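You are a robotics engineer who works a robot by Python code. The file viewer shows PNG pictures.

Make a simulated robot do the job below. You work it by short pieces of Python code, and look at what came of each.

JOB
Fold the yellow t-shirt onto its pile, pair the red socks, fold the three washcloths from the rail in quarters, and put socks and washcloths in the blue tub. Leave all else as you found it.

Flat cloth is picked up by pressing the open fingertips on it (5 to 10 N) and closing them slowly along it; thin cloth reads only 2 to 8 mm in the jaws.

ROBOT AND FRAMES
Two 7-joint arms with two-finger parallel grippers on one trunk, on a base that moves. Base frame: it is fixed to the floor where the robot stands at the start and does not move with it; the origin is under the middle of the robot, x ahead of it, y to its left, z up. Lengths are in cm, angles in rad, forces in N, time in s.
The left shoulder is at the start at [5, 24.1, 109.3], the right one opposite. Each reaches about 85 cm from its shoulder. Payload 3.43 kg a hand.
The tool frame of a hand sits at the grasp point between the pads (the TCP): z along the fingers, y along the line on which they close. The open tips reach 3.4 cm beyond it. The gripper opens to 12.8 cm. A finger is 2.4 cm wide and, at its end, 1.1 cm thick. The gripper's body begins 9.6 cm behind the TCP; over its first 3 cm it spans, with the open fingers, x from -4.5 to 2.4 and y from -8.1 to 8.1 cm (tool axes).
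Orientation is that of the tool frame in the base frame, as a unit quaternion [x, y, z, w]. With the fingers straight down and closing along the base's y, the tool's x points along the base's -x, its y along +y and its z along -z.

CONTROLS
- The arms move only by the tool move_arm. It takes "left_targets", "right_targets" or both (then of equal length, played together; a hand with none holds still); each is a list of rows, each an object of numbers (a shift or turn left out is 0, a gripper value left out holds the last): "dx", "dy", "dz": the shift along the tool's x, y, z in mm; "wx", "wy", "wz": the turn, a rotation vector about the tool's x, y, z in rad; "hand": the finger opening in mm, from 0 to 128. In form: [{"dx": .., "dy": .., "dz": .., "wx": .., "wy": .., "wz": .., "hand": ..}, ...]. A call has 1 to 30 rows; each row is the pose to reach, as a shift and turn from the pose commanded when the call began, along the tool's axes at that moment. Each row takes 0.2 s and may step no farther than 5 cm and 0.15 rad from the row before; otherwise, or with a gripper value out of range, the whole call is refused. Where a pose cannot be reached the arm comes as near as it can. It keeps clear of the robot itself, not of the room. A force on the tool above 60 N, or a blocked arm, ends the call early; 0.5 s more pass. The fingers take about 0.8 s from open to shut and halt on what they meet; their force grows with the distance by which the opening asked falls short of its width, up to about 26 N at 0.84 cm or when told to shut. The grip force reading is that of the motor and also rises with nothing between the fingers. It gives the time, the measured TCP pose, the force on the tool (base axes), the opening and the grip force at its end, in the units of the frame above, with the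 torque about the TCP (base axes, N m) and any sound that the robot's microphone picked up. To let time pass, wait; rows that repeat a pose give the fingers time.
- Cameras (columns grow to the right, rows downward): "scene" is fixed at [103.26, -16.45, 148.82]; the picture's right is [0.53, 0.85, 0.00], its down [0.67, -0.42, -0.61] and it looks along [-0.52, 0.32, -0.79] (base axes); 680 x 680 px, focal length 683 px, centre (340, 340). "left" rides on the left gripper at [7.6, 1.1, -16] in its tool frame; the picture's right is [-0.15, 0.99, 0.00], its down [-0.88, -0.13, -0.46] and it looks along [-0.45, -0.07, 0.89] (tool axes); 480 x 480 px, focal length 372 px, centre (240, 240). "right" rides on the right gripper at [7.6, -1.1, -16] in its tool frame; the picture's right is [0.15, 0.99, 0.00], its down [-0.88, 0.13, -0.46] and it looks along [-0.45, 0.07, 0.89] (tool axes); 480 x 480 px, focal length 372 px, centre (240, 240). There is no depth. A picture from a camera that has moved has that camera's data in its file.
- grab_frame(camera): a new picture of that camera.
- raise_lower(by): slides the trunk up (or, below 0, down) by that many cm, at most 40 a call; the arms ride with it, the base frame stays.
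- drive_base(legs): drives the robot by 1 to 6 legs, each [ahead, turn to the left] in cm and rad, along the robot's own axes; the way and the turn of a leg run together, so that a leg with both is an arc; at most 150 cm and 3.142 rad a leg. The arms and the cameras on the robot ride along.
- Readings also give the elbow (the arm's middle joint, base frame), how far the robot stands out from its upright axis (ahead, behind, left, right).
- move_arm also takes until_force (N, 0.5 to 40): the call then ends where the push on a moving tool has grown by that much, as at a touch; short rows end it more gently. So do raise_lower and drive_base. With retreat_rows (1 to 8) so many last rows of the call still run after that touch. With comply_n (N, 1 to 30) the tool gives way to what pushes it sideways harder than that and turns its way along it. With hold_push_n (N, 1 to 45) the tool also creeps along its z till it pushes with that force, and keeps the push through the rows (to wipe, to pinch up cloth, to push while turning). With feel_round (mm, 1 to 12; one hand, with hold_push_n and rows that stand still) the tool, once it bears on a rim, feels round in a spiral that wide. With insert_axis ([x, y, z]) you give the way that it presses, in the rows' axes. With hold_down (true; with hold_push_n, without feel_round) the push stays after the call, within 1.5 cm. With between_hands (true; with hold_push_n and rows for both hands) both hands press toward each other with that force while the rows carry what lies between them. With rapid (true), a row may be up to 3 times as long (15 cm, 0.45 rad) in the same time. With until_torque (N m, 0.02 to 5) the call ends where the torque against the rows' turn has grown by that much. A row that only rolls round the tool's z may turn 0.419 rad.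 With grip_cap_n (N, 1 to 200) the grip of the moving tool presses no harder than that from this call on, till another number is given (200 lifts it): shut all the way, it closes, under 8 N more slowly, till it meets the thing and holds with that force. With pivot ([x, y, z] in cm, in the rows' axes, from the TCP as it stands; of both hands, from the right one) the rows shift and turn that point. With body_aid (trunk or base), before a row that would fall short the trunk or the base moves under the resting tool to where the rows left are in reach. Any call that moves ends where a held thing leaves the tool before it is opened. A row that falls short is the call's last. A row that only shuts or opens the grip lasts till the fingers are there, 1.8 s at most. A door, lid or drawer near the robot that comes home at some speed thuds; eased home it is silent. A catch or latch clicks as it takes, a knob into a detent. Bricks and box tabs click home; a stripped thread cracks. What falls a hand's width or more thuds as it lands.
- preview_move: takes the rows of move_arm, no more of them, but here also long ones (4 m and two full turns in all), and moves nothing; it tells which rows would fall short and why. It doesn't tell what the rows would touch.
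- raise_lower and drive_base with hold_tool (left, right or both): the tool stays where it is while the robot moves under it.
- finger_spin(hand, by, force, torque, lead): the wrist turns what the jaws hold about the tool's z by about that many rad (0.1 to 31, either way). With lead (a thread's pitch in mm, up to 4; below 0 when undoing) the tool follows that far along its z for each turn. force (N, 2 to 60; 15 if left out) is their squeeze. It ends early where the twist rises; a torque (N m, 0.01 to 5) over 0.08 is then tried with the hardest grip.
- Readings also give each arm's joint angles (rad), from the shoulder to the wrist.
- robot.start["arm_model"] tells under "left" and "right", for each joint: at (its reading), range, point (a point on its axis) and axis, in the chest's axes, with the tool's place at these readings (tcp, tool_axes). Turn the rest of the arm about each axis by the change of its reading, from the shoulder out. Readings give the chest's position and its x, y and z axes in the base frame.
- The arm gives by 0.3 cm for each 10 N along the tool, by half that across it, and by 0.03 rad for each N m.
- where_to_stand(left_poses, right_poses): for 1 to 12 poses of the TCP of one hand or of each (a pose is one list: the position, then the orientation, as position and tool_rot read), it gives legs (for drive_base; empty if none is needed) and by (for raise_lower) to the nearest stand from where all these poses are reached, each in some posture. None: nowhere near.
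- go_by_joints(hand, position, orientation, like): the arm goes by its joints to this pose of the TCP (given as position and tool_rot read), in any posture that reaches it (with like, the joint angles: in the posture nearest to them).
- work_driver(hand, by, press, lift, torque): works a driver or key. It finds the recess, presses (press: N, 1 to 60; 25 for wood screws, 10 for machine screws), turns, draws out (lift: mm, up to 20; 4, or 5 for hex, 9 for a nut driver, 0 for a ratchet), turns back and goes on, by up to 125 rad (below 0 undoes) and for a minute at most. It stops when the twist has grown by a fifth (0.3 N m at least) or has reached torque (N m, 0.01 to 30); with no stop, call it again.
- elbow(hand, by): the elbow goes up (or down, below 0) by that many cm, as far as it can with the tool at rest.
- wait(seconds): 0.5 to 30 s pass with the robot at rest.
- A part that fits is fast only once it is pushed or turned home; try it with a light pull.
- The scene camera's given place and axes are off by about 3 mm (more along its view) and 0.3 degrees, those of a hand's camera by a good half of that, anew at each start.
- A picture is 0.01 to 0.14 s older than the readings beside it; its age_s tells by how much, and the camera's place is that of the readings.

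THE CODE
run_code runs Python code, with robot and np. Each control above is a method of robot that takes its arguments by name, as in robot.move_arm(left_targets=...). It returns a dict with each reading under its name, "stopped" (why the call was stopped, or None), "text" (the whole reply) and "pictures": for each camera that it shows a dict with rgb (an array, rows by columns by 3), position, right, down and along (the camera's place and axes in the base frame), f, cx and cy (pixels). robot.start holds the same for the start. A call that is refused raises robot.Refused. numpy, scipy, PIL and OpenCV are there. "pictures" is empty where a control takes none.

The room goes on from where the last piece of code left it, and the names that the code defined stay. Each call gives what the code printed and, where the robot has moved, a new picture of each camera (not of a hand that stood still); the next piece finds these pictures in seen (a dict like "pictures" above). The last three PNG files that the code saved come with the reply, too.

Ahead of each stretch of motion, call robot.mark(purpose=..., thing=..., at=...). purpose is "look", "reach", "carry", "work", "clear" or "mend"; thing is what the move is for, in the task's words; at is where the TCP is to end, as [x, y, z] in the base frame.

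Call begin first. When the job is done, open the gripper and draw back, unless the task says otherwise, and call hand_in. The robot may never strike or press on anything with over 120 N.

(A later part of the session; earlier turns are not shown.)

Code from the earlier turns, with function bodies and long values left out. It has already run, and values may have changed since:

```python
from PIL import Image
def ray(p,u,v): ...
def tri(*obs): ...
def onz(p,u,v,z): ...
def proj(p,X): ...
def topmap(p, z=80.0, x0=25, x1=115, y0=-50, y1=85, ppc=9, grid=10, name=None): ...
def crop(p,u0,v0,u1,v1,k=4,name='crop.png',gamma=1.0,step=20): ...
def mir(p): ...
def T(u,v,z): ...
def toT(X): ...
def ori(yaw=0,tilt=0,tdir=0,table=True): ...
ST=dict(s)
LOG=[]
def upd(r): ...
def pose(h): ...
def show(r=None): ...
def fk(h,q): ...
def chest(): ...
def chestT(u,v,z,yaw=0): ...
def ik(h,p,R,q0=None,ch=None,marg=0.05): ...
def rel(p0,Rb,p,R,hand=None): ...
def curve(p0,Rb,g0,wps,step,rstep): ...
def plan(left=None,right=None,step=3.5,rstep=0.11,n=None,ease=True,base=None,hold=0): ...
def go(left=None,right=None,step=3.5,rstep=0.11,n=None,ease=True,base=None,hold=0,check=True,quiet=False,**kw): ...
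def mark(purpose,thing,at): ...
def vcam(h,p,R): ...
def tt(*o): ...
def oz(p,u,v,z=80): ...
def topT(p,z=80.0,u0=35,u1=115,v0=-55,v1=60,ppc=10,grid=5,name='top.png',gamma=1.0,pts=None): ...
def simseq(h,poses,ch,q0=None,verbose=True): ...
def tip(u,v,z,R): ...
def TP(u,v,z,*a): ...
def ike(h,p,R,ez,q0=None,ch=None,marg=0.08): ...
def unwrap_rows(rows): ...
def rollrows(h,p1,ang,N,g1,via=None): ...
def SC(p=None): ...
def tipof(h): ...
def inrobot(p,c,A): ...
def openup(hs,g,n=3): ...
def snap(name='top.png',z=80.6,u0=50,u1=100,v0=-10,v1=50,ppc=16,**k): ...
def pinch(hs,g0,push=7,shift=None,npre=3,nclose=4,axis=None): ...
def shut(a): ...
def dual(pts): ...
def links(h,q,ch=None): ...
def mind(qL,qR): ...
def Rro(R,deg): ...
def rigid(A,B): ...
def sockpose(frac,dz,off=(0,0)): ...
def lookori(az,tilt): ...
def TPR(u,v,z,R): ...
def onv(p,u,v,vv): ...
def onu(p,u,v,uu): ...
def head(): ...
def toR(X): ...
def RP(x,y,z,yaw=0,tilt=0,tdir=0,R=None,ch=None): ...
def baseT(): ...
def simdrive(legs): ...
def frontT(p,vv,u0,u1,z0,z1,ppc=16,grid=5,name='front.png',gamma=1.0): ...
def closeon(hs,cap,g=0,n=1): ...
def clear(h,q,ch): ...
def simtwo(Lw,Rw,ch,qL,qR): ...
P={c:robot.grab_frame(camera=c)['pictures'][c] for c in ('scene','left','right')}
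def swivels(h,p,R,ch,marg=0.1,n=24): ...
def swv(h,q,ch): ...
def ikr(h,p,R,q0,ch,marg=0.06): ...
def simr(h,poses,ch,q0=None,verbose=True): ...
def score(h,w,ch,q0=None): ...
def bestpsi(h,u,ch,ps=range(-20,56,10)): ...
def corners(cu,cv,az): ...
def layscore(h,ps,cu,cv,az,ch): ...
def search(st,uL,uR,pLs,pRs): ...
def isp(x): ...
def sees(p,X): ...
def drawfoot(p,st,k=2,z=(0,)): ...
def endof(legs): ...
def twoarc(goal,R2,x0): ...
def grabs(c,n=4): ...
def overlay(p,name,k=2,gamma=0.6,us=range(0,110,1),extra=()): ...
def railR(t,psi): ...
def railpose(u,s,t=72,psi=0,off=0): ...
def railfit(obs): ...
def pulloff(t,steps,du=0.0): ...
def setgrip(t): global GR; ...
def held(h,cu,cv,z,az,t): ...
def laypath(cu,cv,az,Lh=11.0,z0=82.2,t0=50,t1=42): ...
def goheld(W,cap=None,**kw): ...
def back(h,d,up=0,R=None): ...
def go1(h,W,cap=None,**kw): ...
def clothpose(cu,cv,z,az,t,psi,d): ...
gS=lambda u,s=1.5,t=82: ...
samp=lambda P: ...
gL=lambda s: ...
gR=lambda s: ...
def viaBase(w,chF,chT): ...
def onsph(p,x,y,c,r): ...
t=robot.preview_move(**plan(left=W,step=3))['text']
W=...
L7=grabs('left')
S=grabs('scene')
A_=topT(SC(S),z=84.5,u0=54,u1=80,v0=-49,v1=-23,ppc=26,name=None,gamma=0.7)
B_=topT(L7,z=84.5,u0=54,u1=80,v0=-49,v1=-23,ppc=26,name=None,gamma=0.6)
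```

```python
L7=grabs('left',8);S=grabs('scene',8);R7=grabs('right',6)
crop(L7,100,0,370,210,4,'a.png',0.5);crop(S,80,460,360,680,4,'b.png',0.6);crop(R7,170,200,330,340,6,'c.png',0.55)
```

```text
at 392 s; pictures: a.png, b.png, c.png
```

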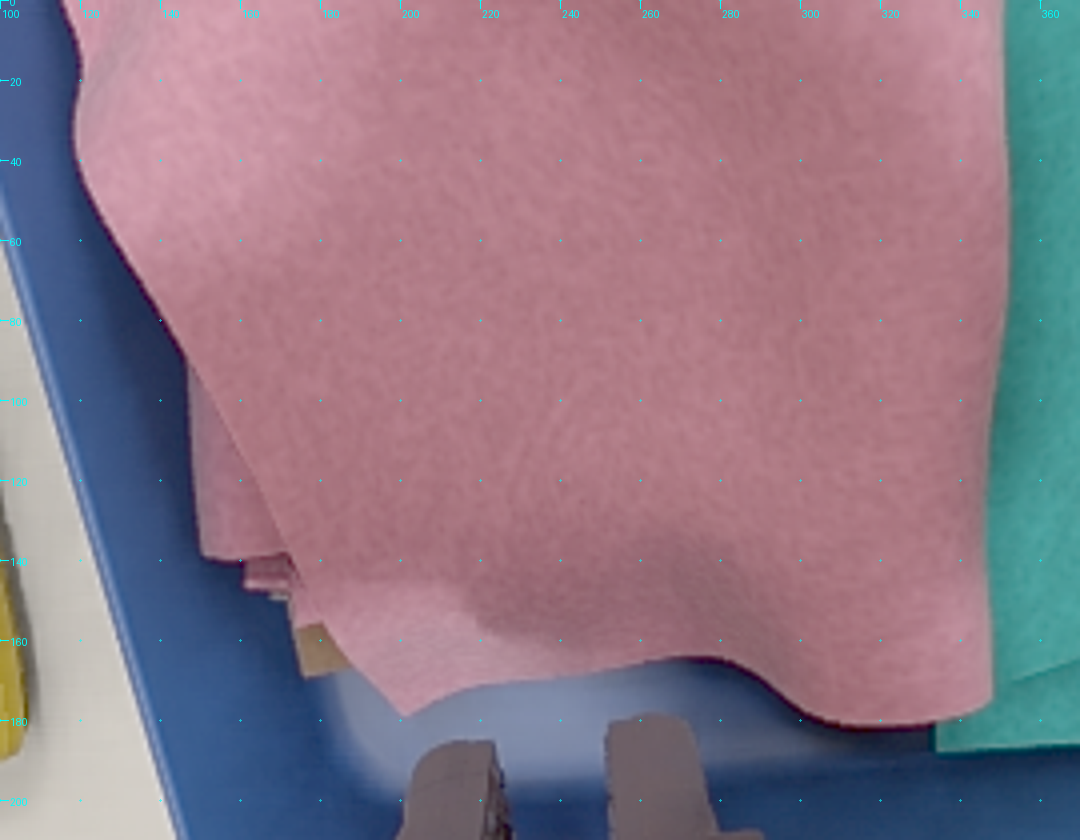

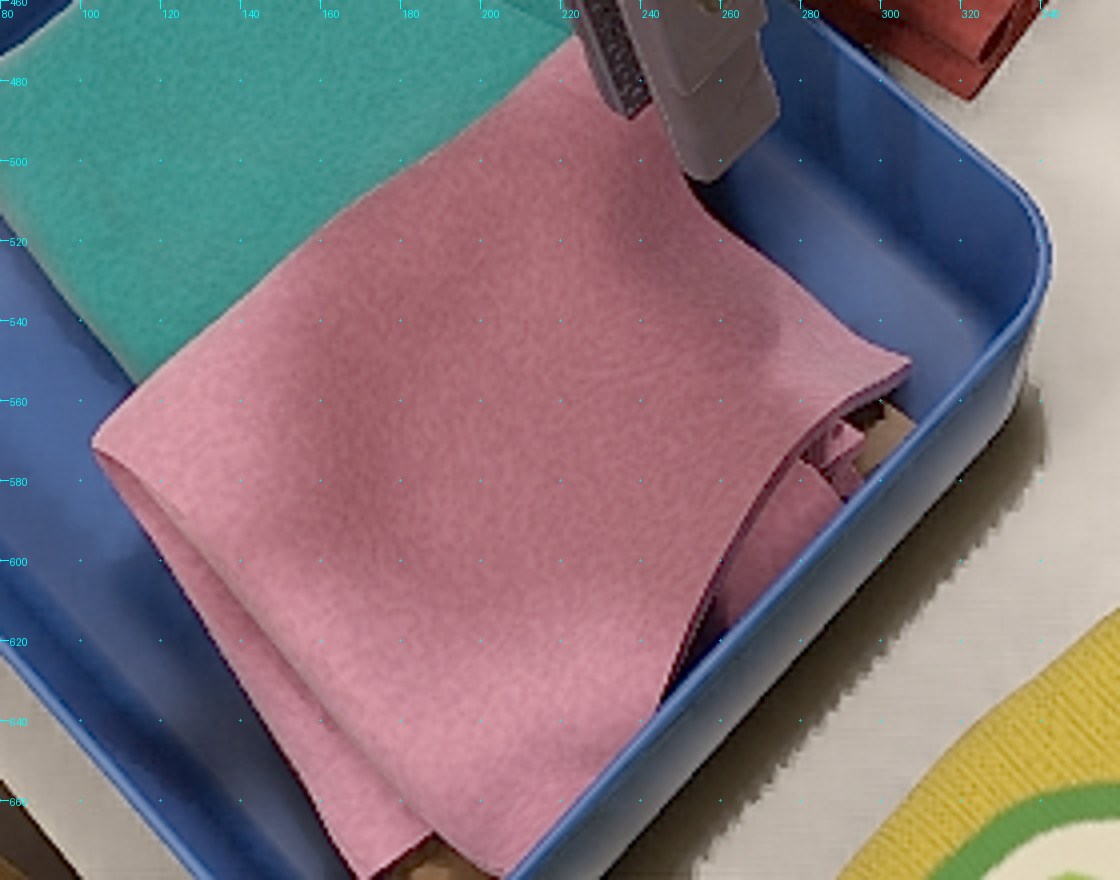

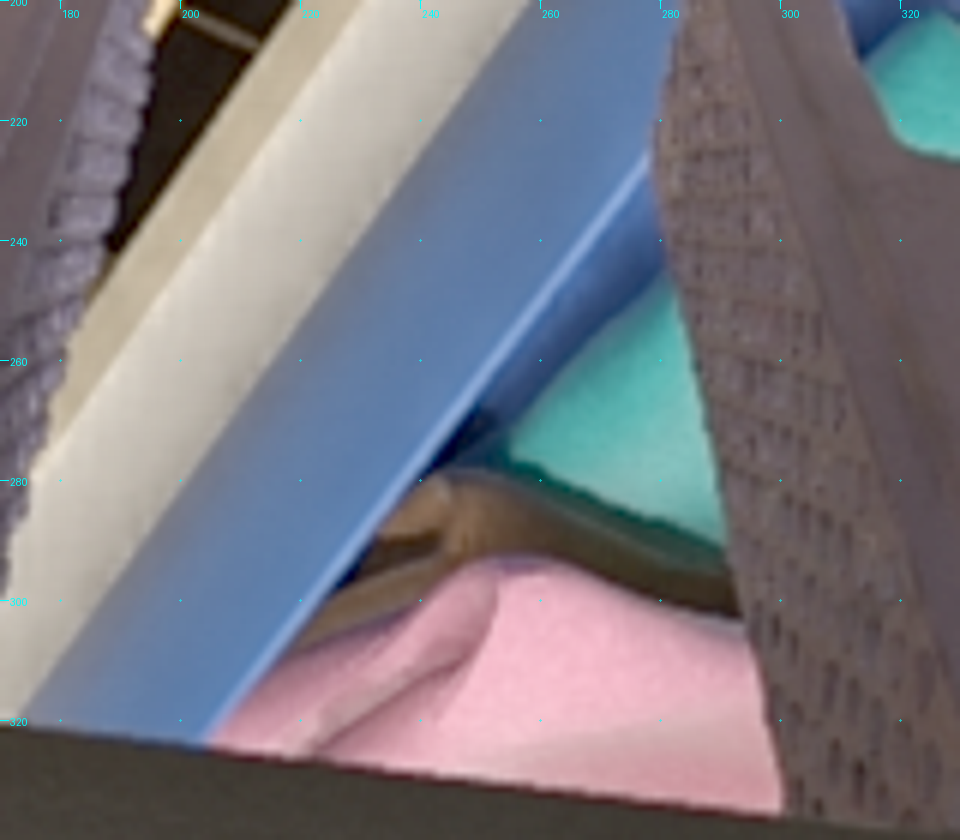

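```python
print([(i,r['left_grip_width'],r['right_grip_width'],round(toT(r['right_position'])[2]-3.4,1)) for i,r in enumerate(LOG) if 41<=i<=46])
Lw=[TP(67,-14,97,90,8,0)+(30,),TP(62,8,100,90,10,0)+(50,)];Rw=[TP(51,-44,98,42,10,90)+(55,),TP(55.2,-20.6,89,66)+(64,)]
ch=chest();qL,qR=simtwo(Lw,Rw,ch,np.array(ST['left_joint angles']),np.array(ST['right_joint angles']))
mark('reach','red socks',TP(55.5,-19.7,81,66)[0])
r=go(Lw,Rw,step=3.6)
R7=grabs('right');S=grabs('scene')
A_=topT(SC(S),z=81,u0=40,u1=76,v0=-30,v1=-4,ppc=24,name=None,gamma=0.7);B_=topT(R7,z=81,u0=40,u1=76,v0=-30,v1=-4,ppc=24,name=None,gamma=0.7)
S0=LOG[-12]['pictures'].get('scene')
Image.fromarray(np.hstack([np.array(A_),np.array(B_)])).save('t.png')
```

```text
[(41, 0.32, 0.24, np.float64(86.0)), (42, 0.32, 0.24, np.float64(86.0)), (43, 0.32, 0.24, np.float64(80.9)), (44, 3.39, 3.36, np.float64(80.9)), (45, 3.39, 3.36, np.float64(91.3)), (46, 3.39, 12.63, np.float64(114.2))]
left [ 66.5 -14.  100.4] err 0.00 elbow [ 56.  14. 115.] maxv 14 [ 1.78  0.67 -1.38  1.8  -1.47  1.81 -0.23]
right [ 51.  -44.6 101.3] err 0.00 elbow [ 36. -71. 111.] maxv -71 [ 1.6   0.81 -1.08  2.    1.91 -1.87  0.36]
   L wall 40 rail 31  arms 35
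left [ 61.4   8.  103.3] err 0.00 elbow [ 42.  29. 112.] maxv 29 [ 1.85  1.36 -1.26  2.07 -1.37  1.95 -0.63]
right [ 55.2 -20.6  92.4] err 0.00 elbow [ 49. -50. 111.] maxv -50 [ 1.6  -0.02 -1.39  1.61  1.6  -1.75  0.28]
   L wall 25 rail 17  arms 29
left T [ 61.55   8.07 103.32] z-axis [ 0.17 -0.01 -0.99] y-axis [-0.99  0.   -0.17] F [-0.1 -0.3 -1.2] grip 4.97 0.2 elbowT [ 41.  29. 112.] q [1.878, 1.368, -1.297, 2.061, -1.367, 1.934, -0.646]
right T [ 55.16 -20.57  92.15] z-axis [ 0.   -0.01 -1.  ] y-axis [-0.91  0.41 -0.  ] F [-0.4  0.6  2.7] grip 6.33 0.0 elbowT [ 49. -50. 112.] q [1.663, -0.014, -1.464, 1.606, 1.665, -1.679, 0.272]
t 395.0 base [23.72, -15.02, 0.083] chest [23.4, -15.12, 109.48] [ 18.2 -21.1 109.5]
at 395 s; pictures: scene, right, left, t.png
```

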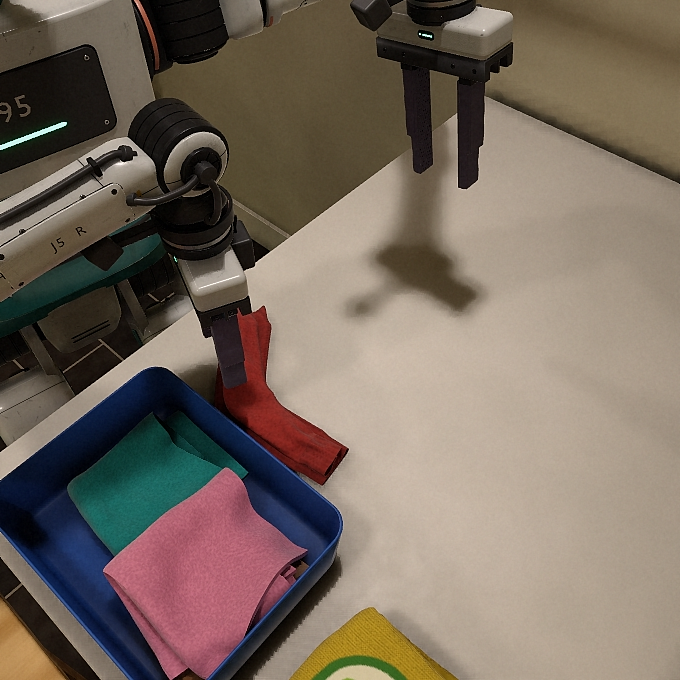

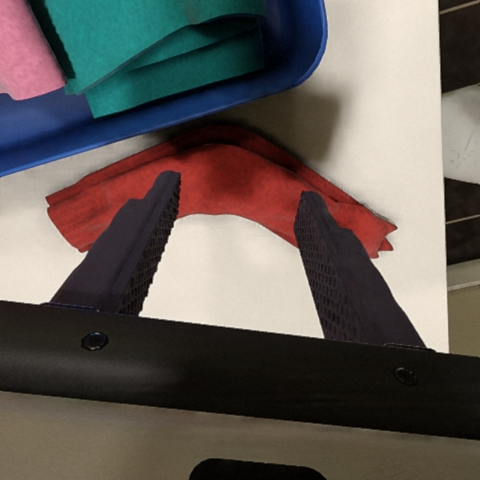

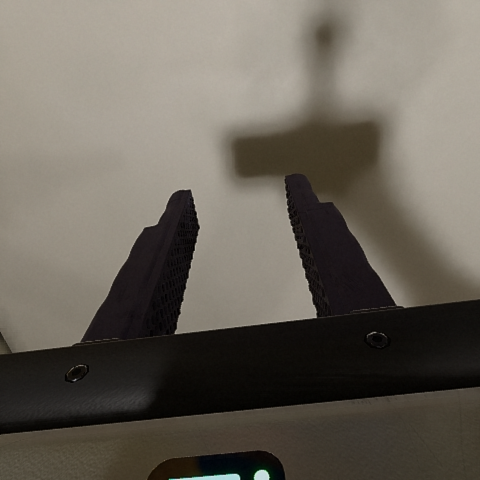

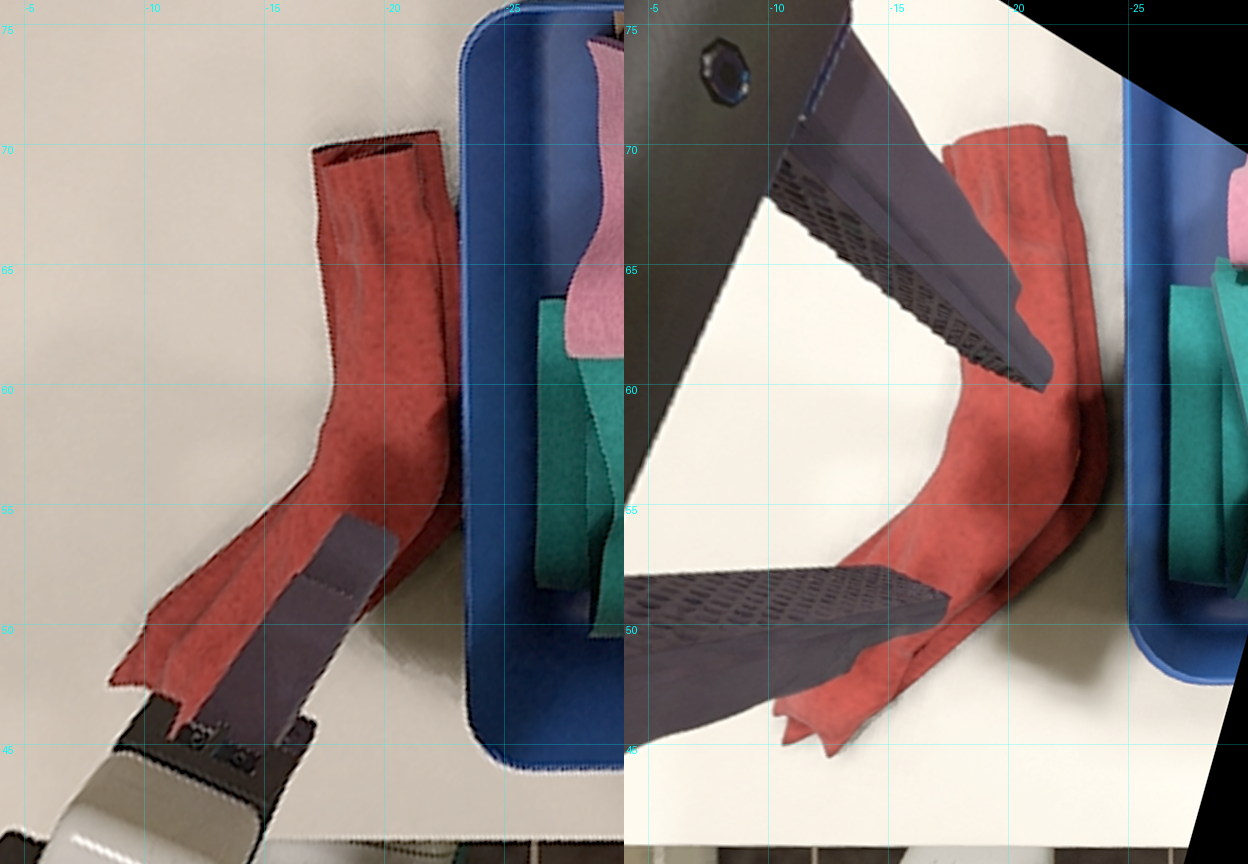

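```python
w=TP(56.1,-19.9,81.5,70)
mark('reach','red socks',w[0])
r=go(right=[TP(56.0,-19.9,84,70)+(62,),w+(62,)],step=2.4,quiet=True)
r=pinch(['right'],62,push=9,nclose=6)
R7=grabs('right');crop(R7,60,60,420,330,3,'b.png',0.7)
```

```text
left T [ 61.5    8.02 103.35] z-axis [ 0.17 -0.   -0.99] y-axis [-0.99  0.   -0.17] F [ 0.  -0.3 -1.1] grip 4.97 0.0 elbowT [ 41.  29. 112.] q [1.878, 1.367, -1.299, 2.061, -1.368, 1.936, -0.642]
right T [ 56.14 -19.94  83.8 ] z-axis [-0.  0. -1.] y-axis [-0.94  0.34  0.  ] F [-1.3  0.7  9.1] grip 0.7 14.7 elbowT [ 49. -49. 108.] q [1.517, -0.026, -1.581, 1.574, 1.517, -1.555, 0.175]
t 400.6 base [23.72, -15.02, 0.083] chest [23.37, -15.14, 109.48] [ 18.1 -21.1 109.5]
{'right': array([ 56.14, -19.92,  80.4 ])}
at 401 s; pictures: scene, right, b.png
```

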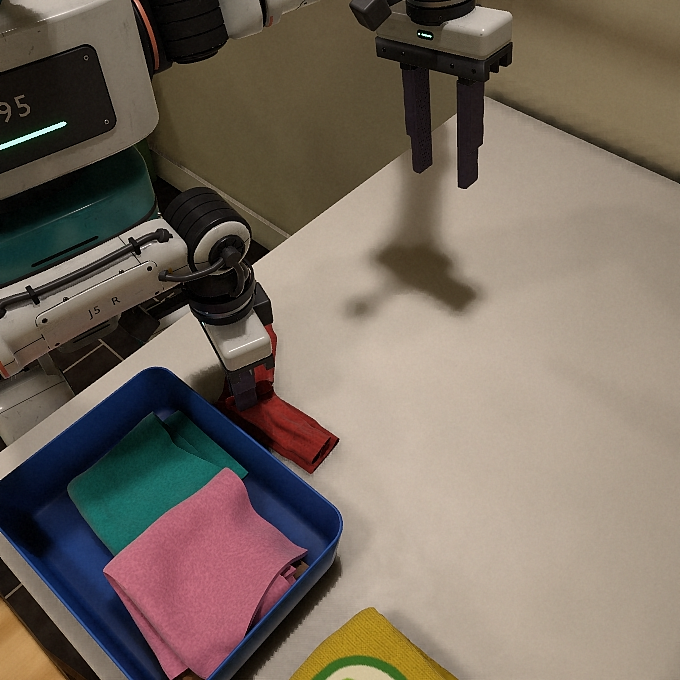

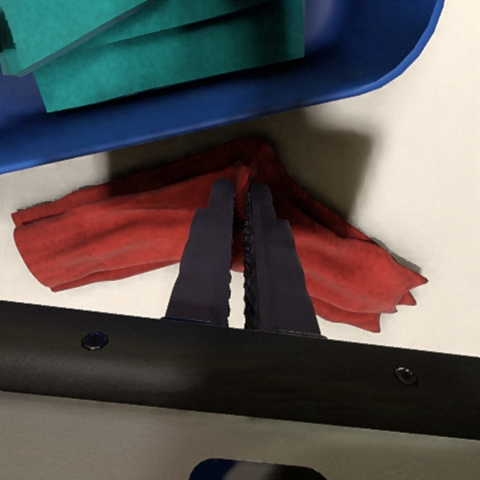

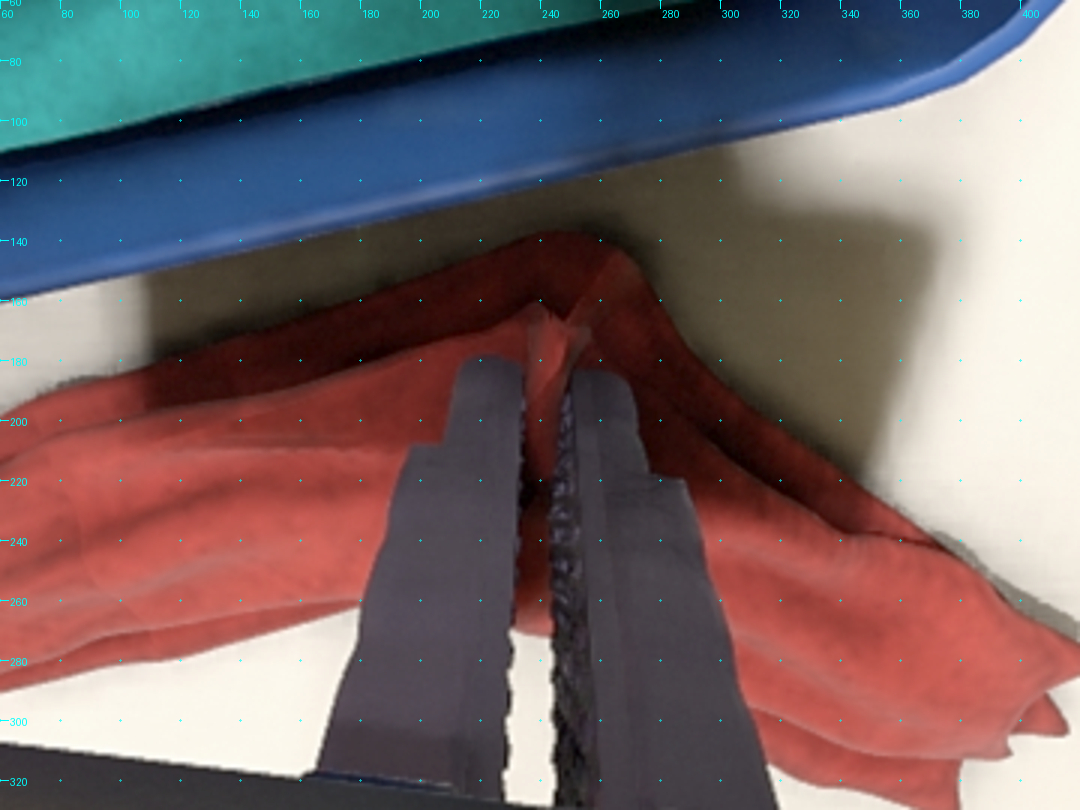

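```python
W=[TP(56.1,-19.8,86,68),TP(55.8,-19.5,92.5,52,8,120),TP(55.5,-20,97,22,28,110)]
mark('carry','red socks',TP(55.5,-39.5,85,20,36,110)[0])
r=go1('right',W,step=2.4)
R7=grabs('right');S=grabs('scene');crop(R7,60,60,420,330,3,'b.png',0.7);crop(S,140,260,330,440,5,'a.png',0.6)
```

```text
left T [ 61.53   8.01 103.34] z-axis [ 0.17 -0.   -0.99] y-axis [-0.99  0.   -0.17] F [-0.1 -0.5 -0.9] grip 4.97 0.0 elbowT [ 41.  29. 112.] q [1.88, 1.367, -1.297, 2.061, -1.367, 1.936, -0.642]
right T [ 56.   -21.51  99.66] z-axis [-0.16  0.44 -0.88] y-axis [-0.33  0.82  0.47] F [0.6 1.8 2.5] grip 0.66 14.2 elbowT [ 47. -57. 110.] q [1.564, 0.227, -1.21, 1.604, 1.902, -1.562, 0.848]
t 403.5 base [23.72, -15.02, 0.083] chest [23.41, -15.14, 109.46] [ 18.2 -21.1 109.5]
[ 55.45 -20.02  96.65]
at 404 s; pictures: scene, right, b.png, a.png
```

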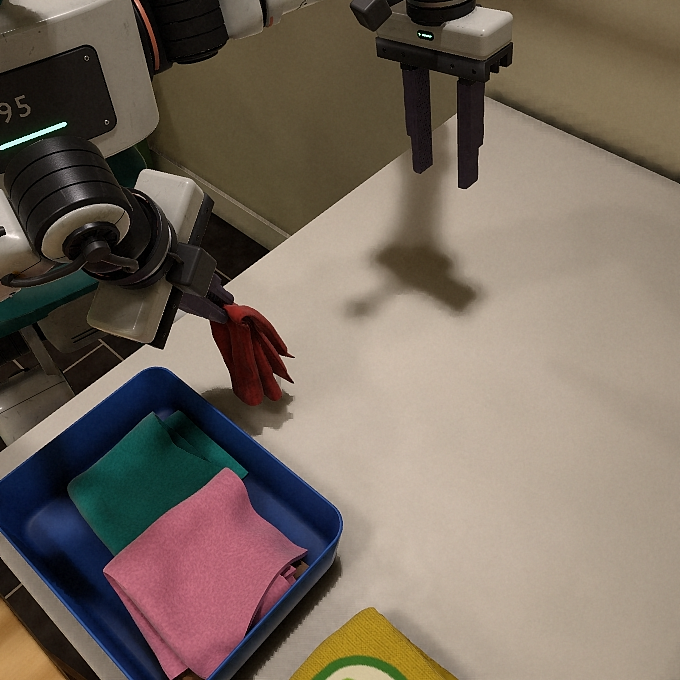

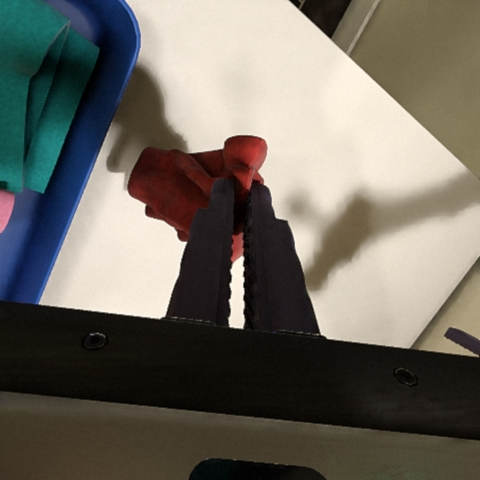

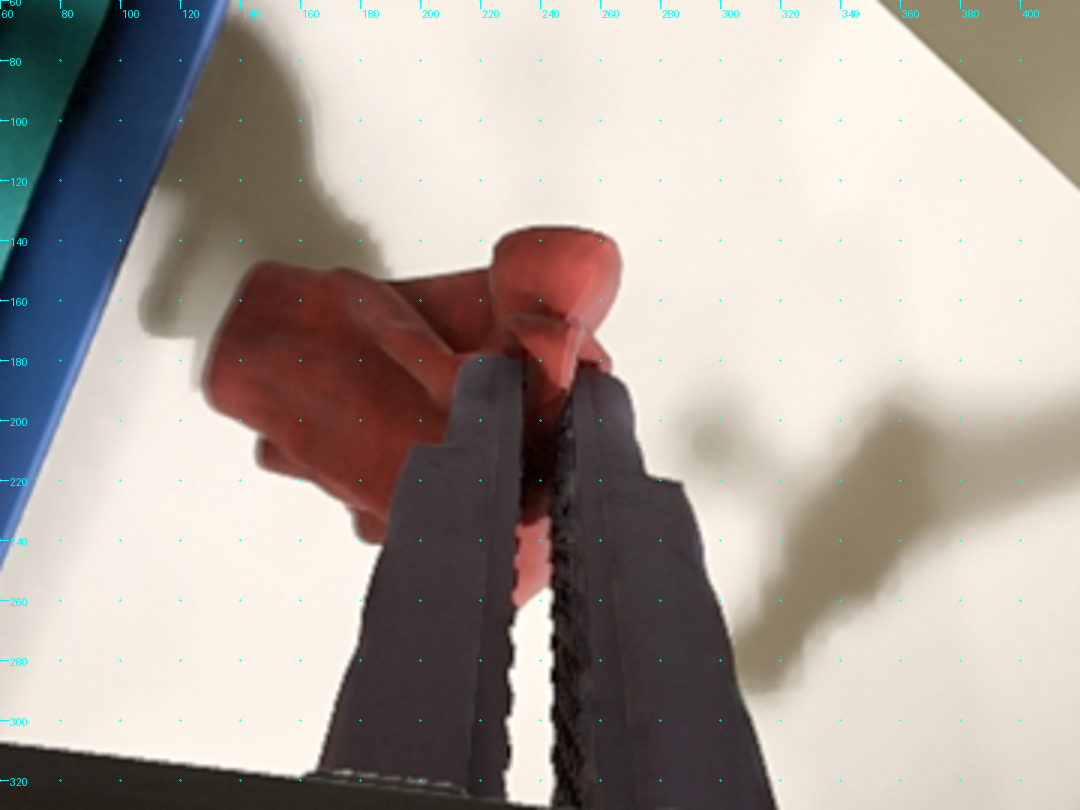

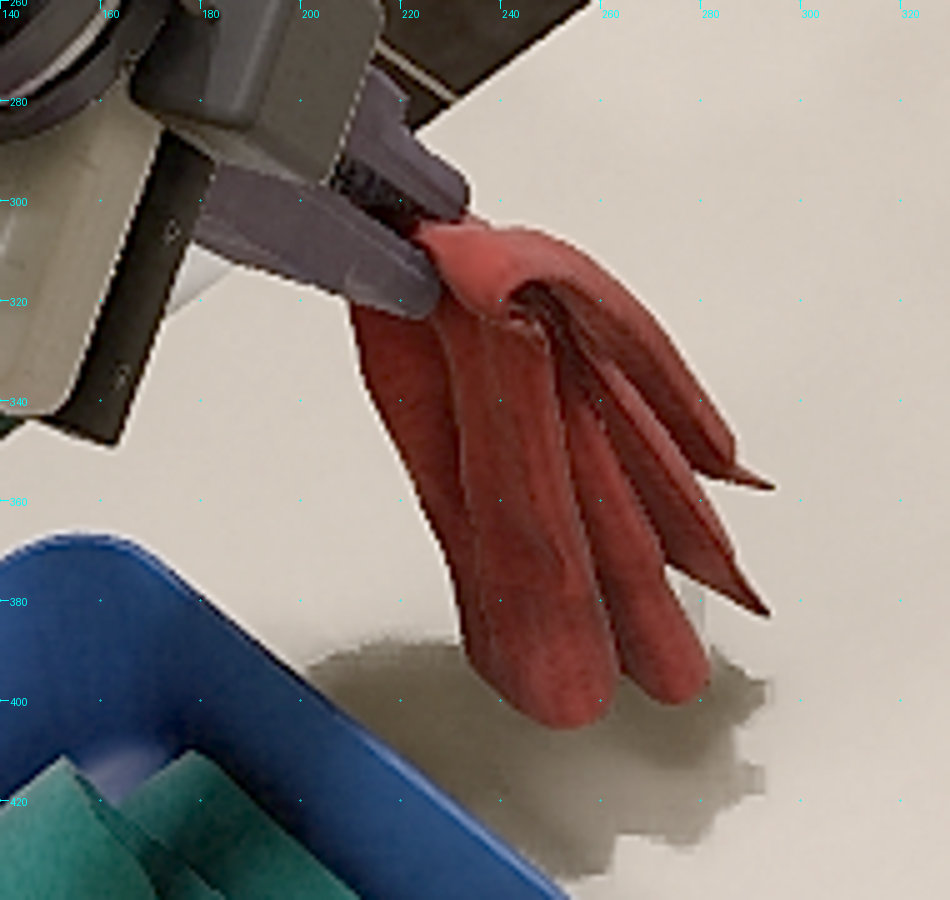

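```python
W=[TP(55,v,z,20,t,110) for v,z,t in [(-26,95.6,32),(-32,92.8,36),(-36.3,88.3,38),(-38.8,85.6,38),(-40.7,84.9,38)]]
mark('carry','red socks',W[-1][0])
r=go1('right',W,step=2.0)
R7=grabs('right');S=grabs('scene');crop(S,20,360,320,620,3,'a.png',0.6)
```

```text
left T [ 61.53   8.02 103.33] z-axis [ 0.17 -0.   -0.99] y-axis [-0.99  0.   -0.17] F [-0.2  0.5 -1.1] grip 4.97 0.0 elbowT [ 41.  29. 113.] q [1.873, 1.372, -1.302, 2.068, -1.372, 1.925, -0.642]
right T [ 55.73 -42.63  87.58] z-axis [-0.21  0.58 -0.79] y-axis [-0.27  0.74  0.61] F [1.  2.9 3. ] grip 0.66 14.3 elbowT [ 35. -71. 102.] q [1.166, 0.806, -1.124, 1.67, 1.948, -1.567, 0.284]
t 407.6 base [23.72, -15.02, 0.083] chest [23.4, -15.13, 109.85] [ 18.2 -21.1 109.8]
[ 55.02 -40.67  84.9 ]
at 408 s; pictures: scene, right, a.png
```

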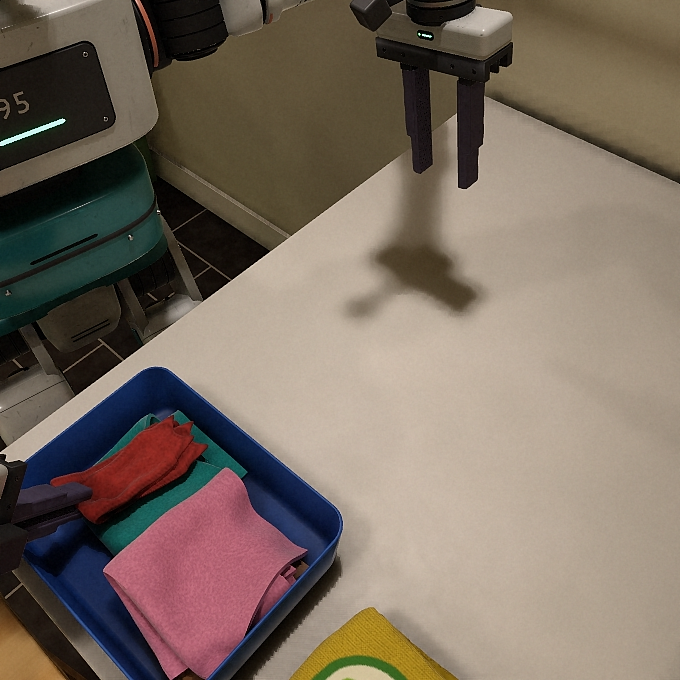

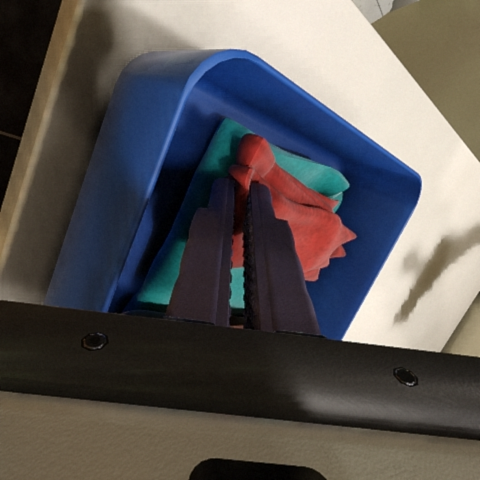

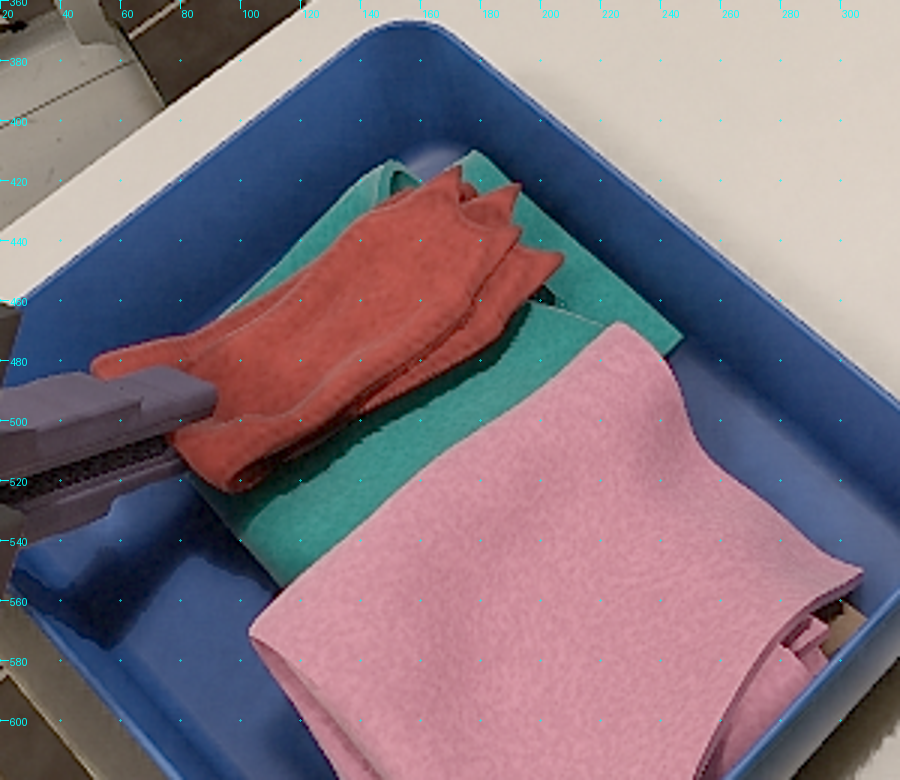

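```python
W=[back('right',3.5,0.4)+(24,),TP(55.5,-46,94,20,30,110)+(40,),TP(50,-52,104,20,22,60)+(60,)]
simr('right',W,chest())
t=robot.preview_move(**plan(right=W,step=3.2))['text'];print(t[:200])
if 'every row is in reach' in t:
    mark('clear','red socks',W[-1][0])
    openup(['right'],22,2)
    r=go(right=W,step=3.2)
    R7=grabs('right');S=grabs('scene',6);crop(S,0,350,360,680,3,'a.png',0.7)
    Image.fromarray(((R7['rgb']/255.)**0.7*255).astype(np.uint8)).resize((960,960),Image.BICUBIC).save('b.png')
```

```text
r [ 56. -43.  88.] err 0.00 elb [ 35. -72. 109.] wristR [ 50. -28. 109.] d45 wall 99 rail 91 q [ 1.5  0.9 -1.5  1.6  2.2 -1.5  0.2] lim j6 0.54
r [ 55. -46.  94.] err 0.00 elb [ 34. -72. 113.] wristR [ 49. -28. 117.] d45 wall 99 rail 91 q [ 1.7  0.9 -1.5  1.6  2.2 -1.6  0.2] lim j6 0.41
r [ 50. -52. 104.] err 0.00 elb [ 22. -76. 116.] wristR [ 34. -33. 129.] d36 wall 99 rail 91 q [ 2.1  1.2 -1.5  2.   2.1 -1.6  0.3] lim j6 0.38
every row is in reach
left T [ 61.53   8.02 103.33] z-axis [ 0.17 -0.   -0.99] y-axis [-0.99  0.   -0.17] F [-0.4  0.1 -0.6] grip 4.97 0.1 elbowT [ 41.  29. 112.] q [1.878, 1.367, -1.299, 2.061, -1.368, 1.936, -0.642]
right T [ 49.27 -53.22 107.09] z-axis [ 0.19  0.33 -0.93] y-axis [-0.37  0.9   0.24] F [1.4 0.4 1. ] grip 5.84 0.1 elbowT [ 26. -76. 111.] q [1.578, 1.166, -0.878, 2.004, 2.028, -1.819, 0.445]
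t 415.7 base [23.72, -15.02, 0.083] chest [23.4, -15.13, 109.5] [ 18.2 -21.1 109.5]
at 416 s; pictures: scene, right, a.png, b.png
```

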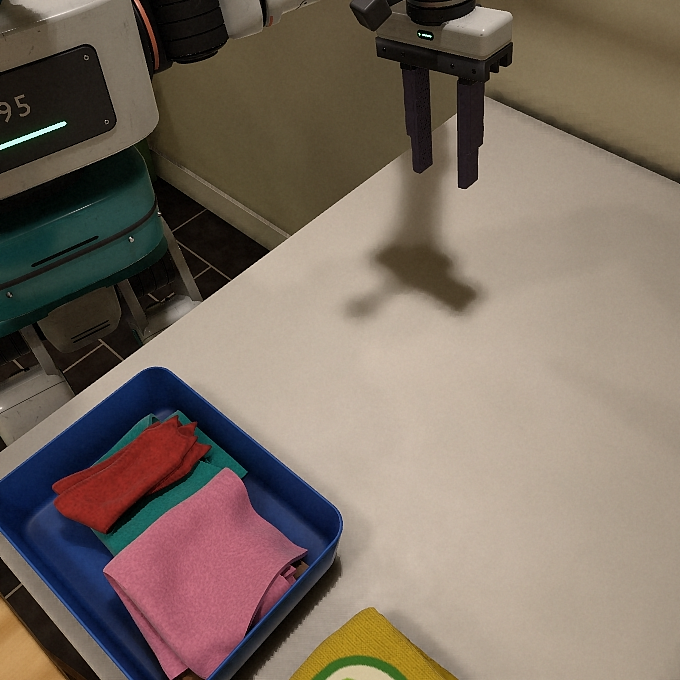

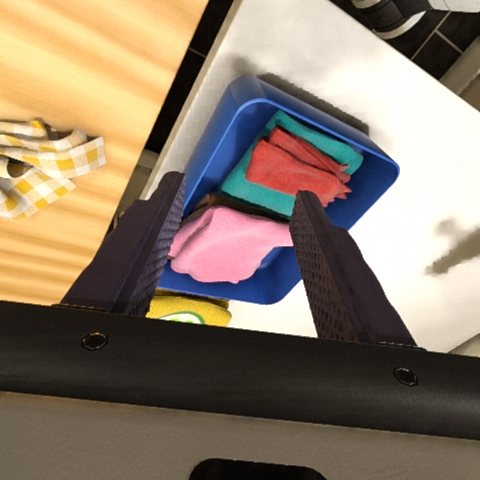

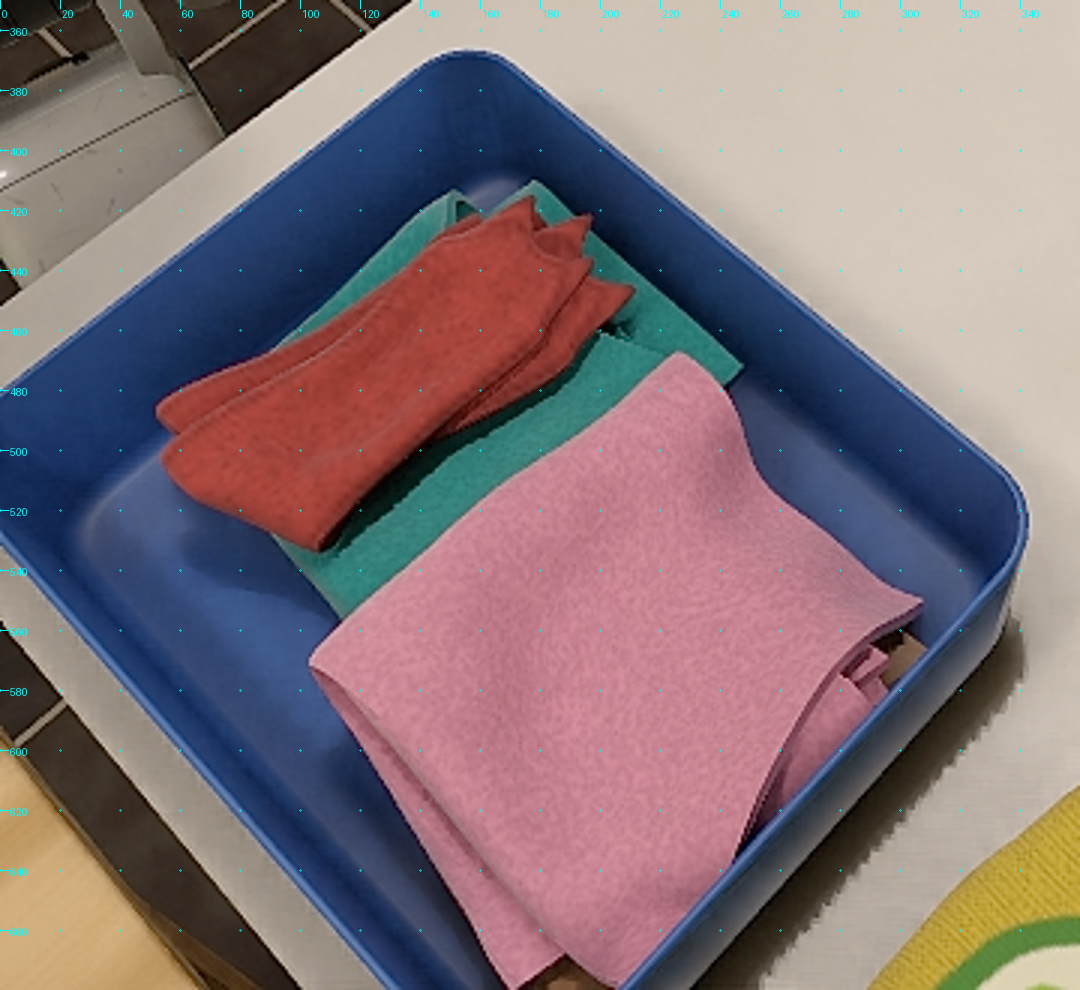

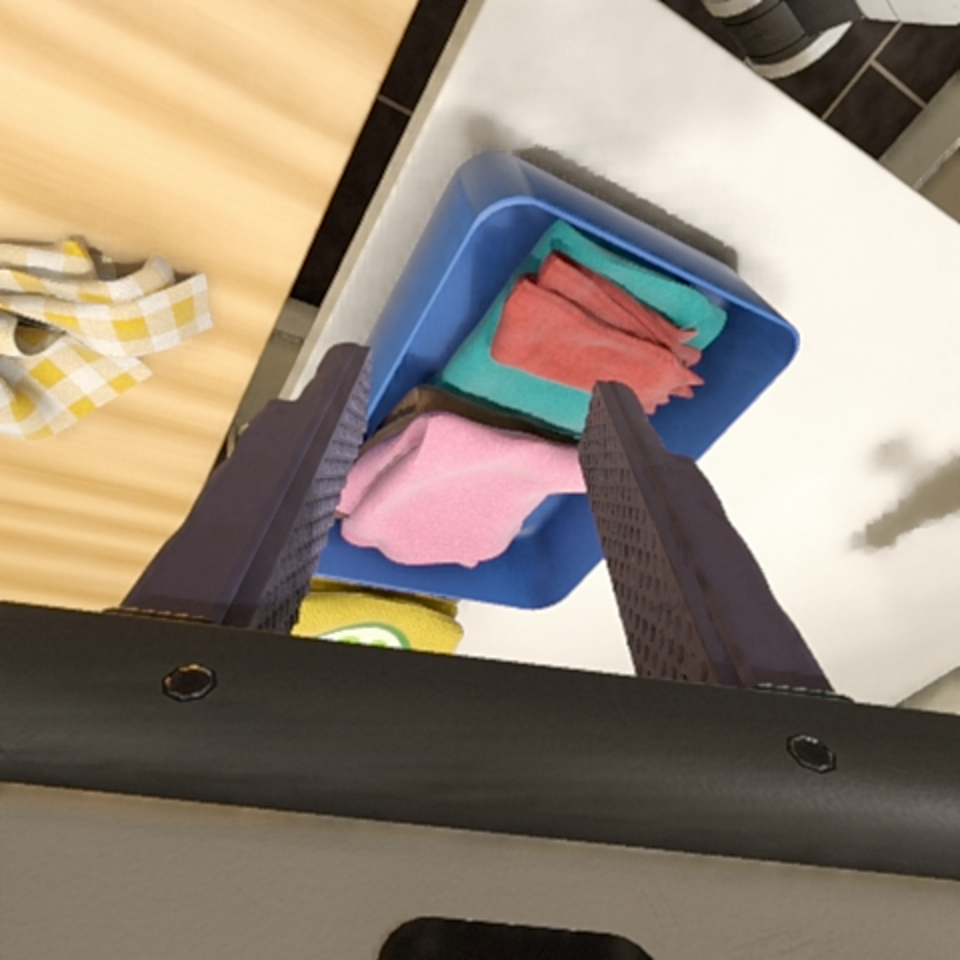

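```python
print('sock heel',tt((R7,275,126),(SC(S),52,488)),tt((R7,261,138),(SC(S),54,504)),tt((R7,246,178),(SC(S),107,533)),'pink fold',tt((R7,213,207),(SC(S),103,571)))
S0=robot.start['pictures']['scene']
Image.fromarray(np.hstack([np.array(topT(SC(S0),z=87,u0=42,u1=84,v0=-54,v1=-20,ppc=14,name=None,gamma=0.7)),np.array(topT(SC(S),z=87,u0=42,u1=84,v0=-54,v1=-20,ppc=14,name=None,gamma=0.7))])).save('t.png')
c=[r['pictures']['left'] for r in LOG if (r.get('pictures') or {}).get('left') is not None and abs(toT(r['left_position'])[0]-80.1)<0.5 and toT(r['left_position'])[1]<-30]
print(len(c))
topT(c[-1],z=85.5,u0=78,u1=110,v0=-52,v1=-22,ppc=26,name='a.png',gamma=0.6)
c2=[r['pictures']['left'] for r in LOG if (r.get('pictures') or {}).get('left') is not None and abs(toT(r['left_position'])[0]-60.6)<0.5 and toT(r['left_position'])[1]<-30]
crop(c2[-1],0,0,200,260,4,'b.png',0.6)
```

```text
sock heel (array([ 51.7, -42.2,  84.8]), array([0.19, 0.19])) (array([ 53.5, -43. ,  85. ]), array([0.14, 0.14])) (array([ 59.2, -41.2,  83.9]), array([0.1, 0.1])) pink fold (array([ 63.2, -43.9,  86.1]), array([0.22, 0.22]))
0
Traceback (most recent call last):
  File "code170", line 6, in <module>
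    topT(c[-1],z=85.5,u0=78,u1=110,v0=-52,v1=-22,ppc=26,name='a.png',gamma=0.6)
         ~^^^^
IndexError: list index out of range
at 416 s; pictures: t.png
```

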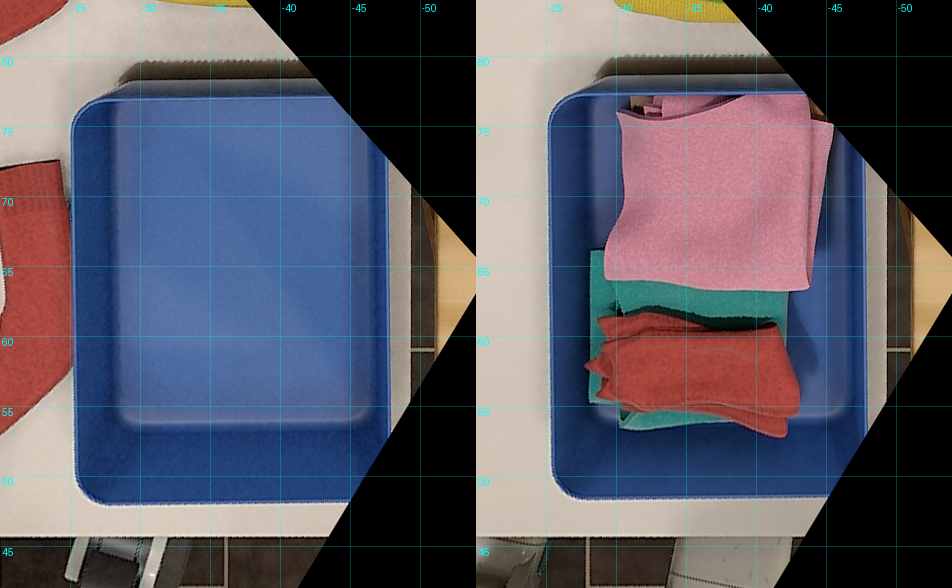

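```python
a=P['scene']['rgb'][590:680,280:470];b=S['rgb'][590:680,280:470]
Image.fromarray(np.vstack([a,b])).resize((950,900),Image.BICUBIC).save('a.png')
print(ST['left_grip_width'],ST['right_grip_width'],tipof('left').round(0),tipof('right').round(0))
```

```text
4.97 5.84 [ 62.   8. 100.] [ 50. -52. 104.]
at 416 s; pictures: a.png
```

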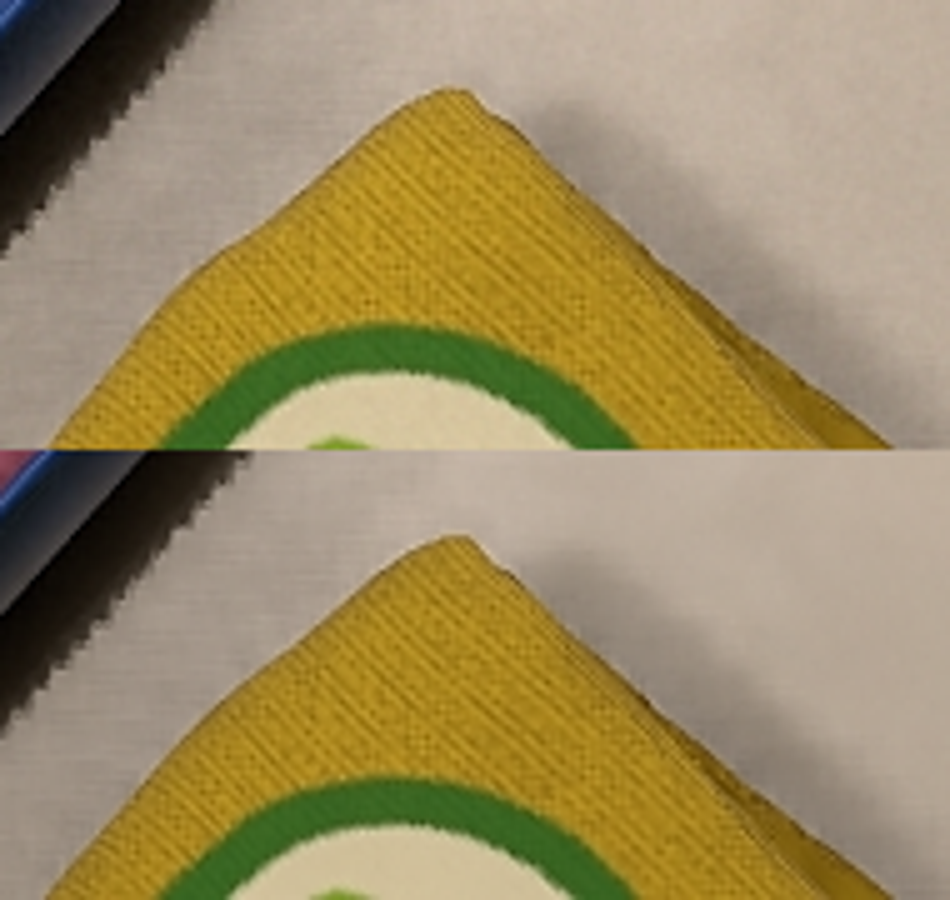

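Request:
hand_in()

```text
Handed in.
```

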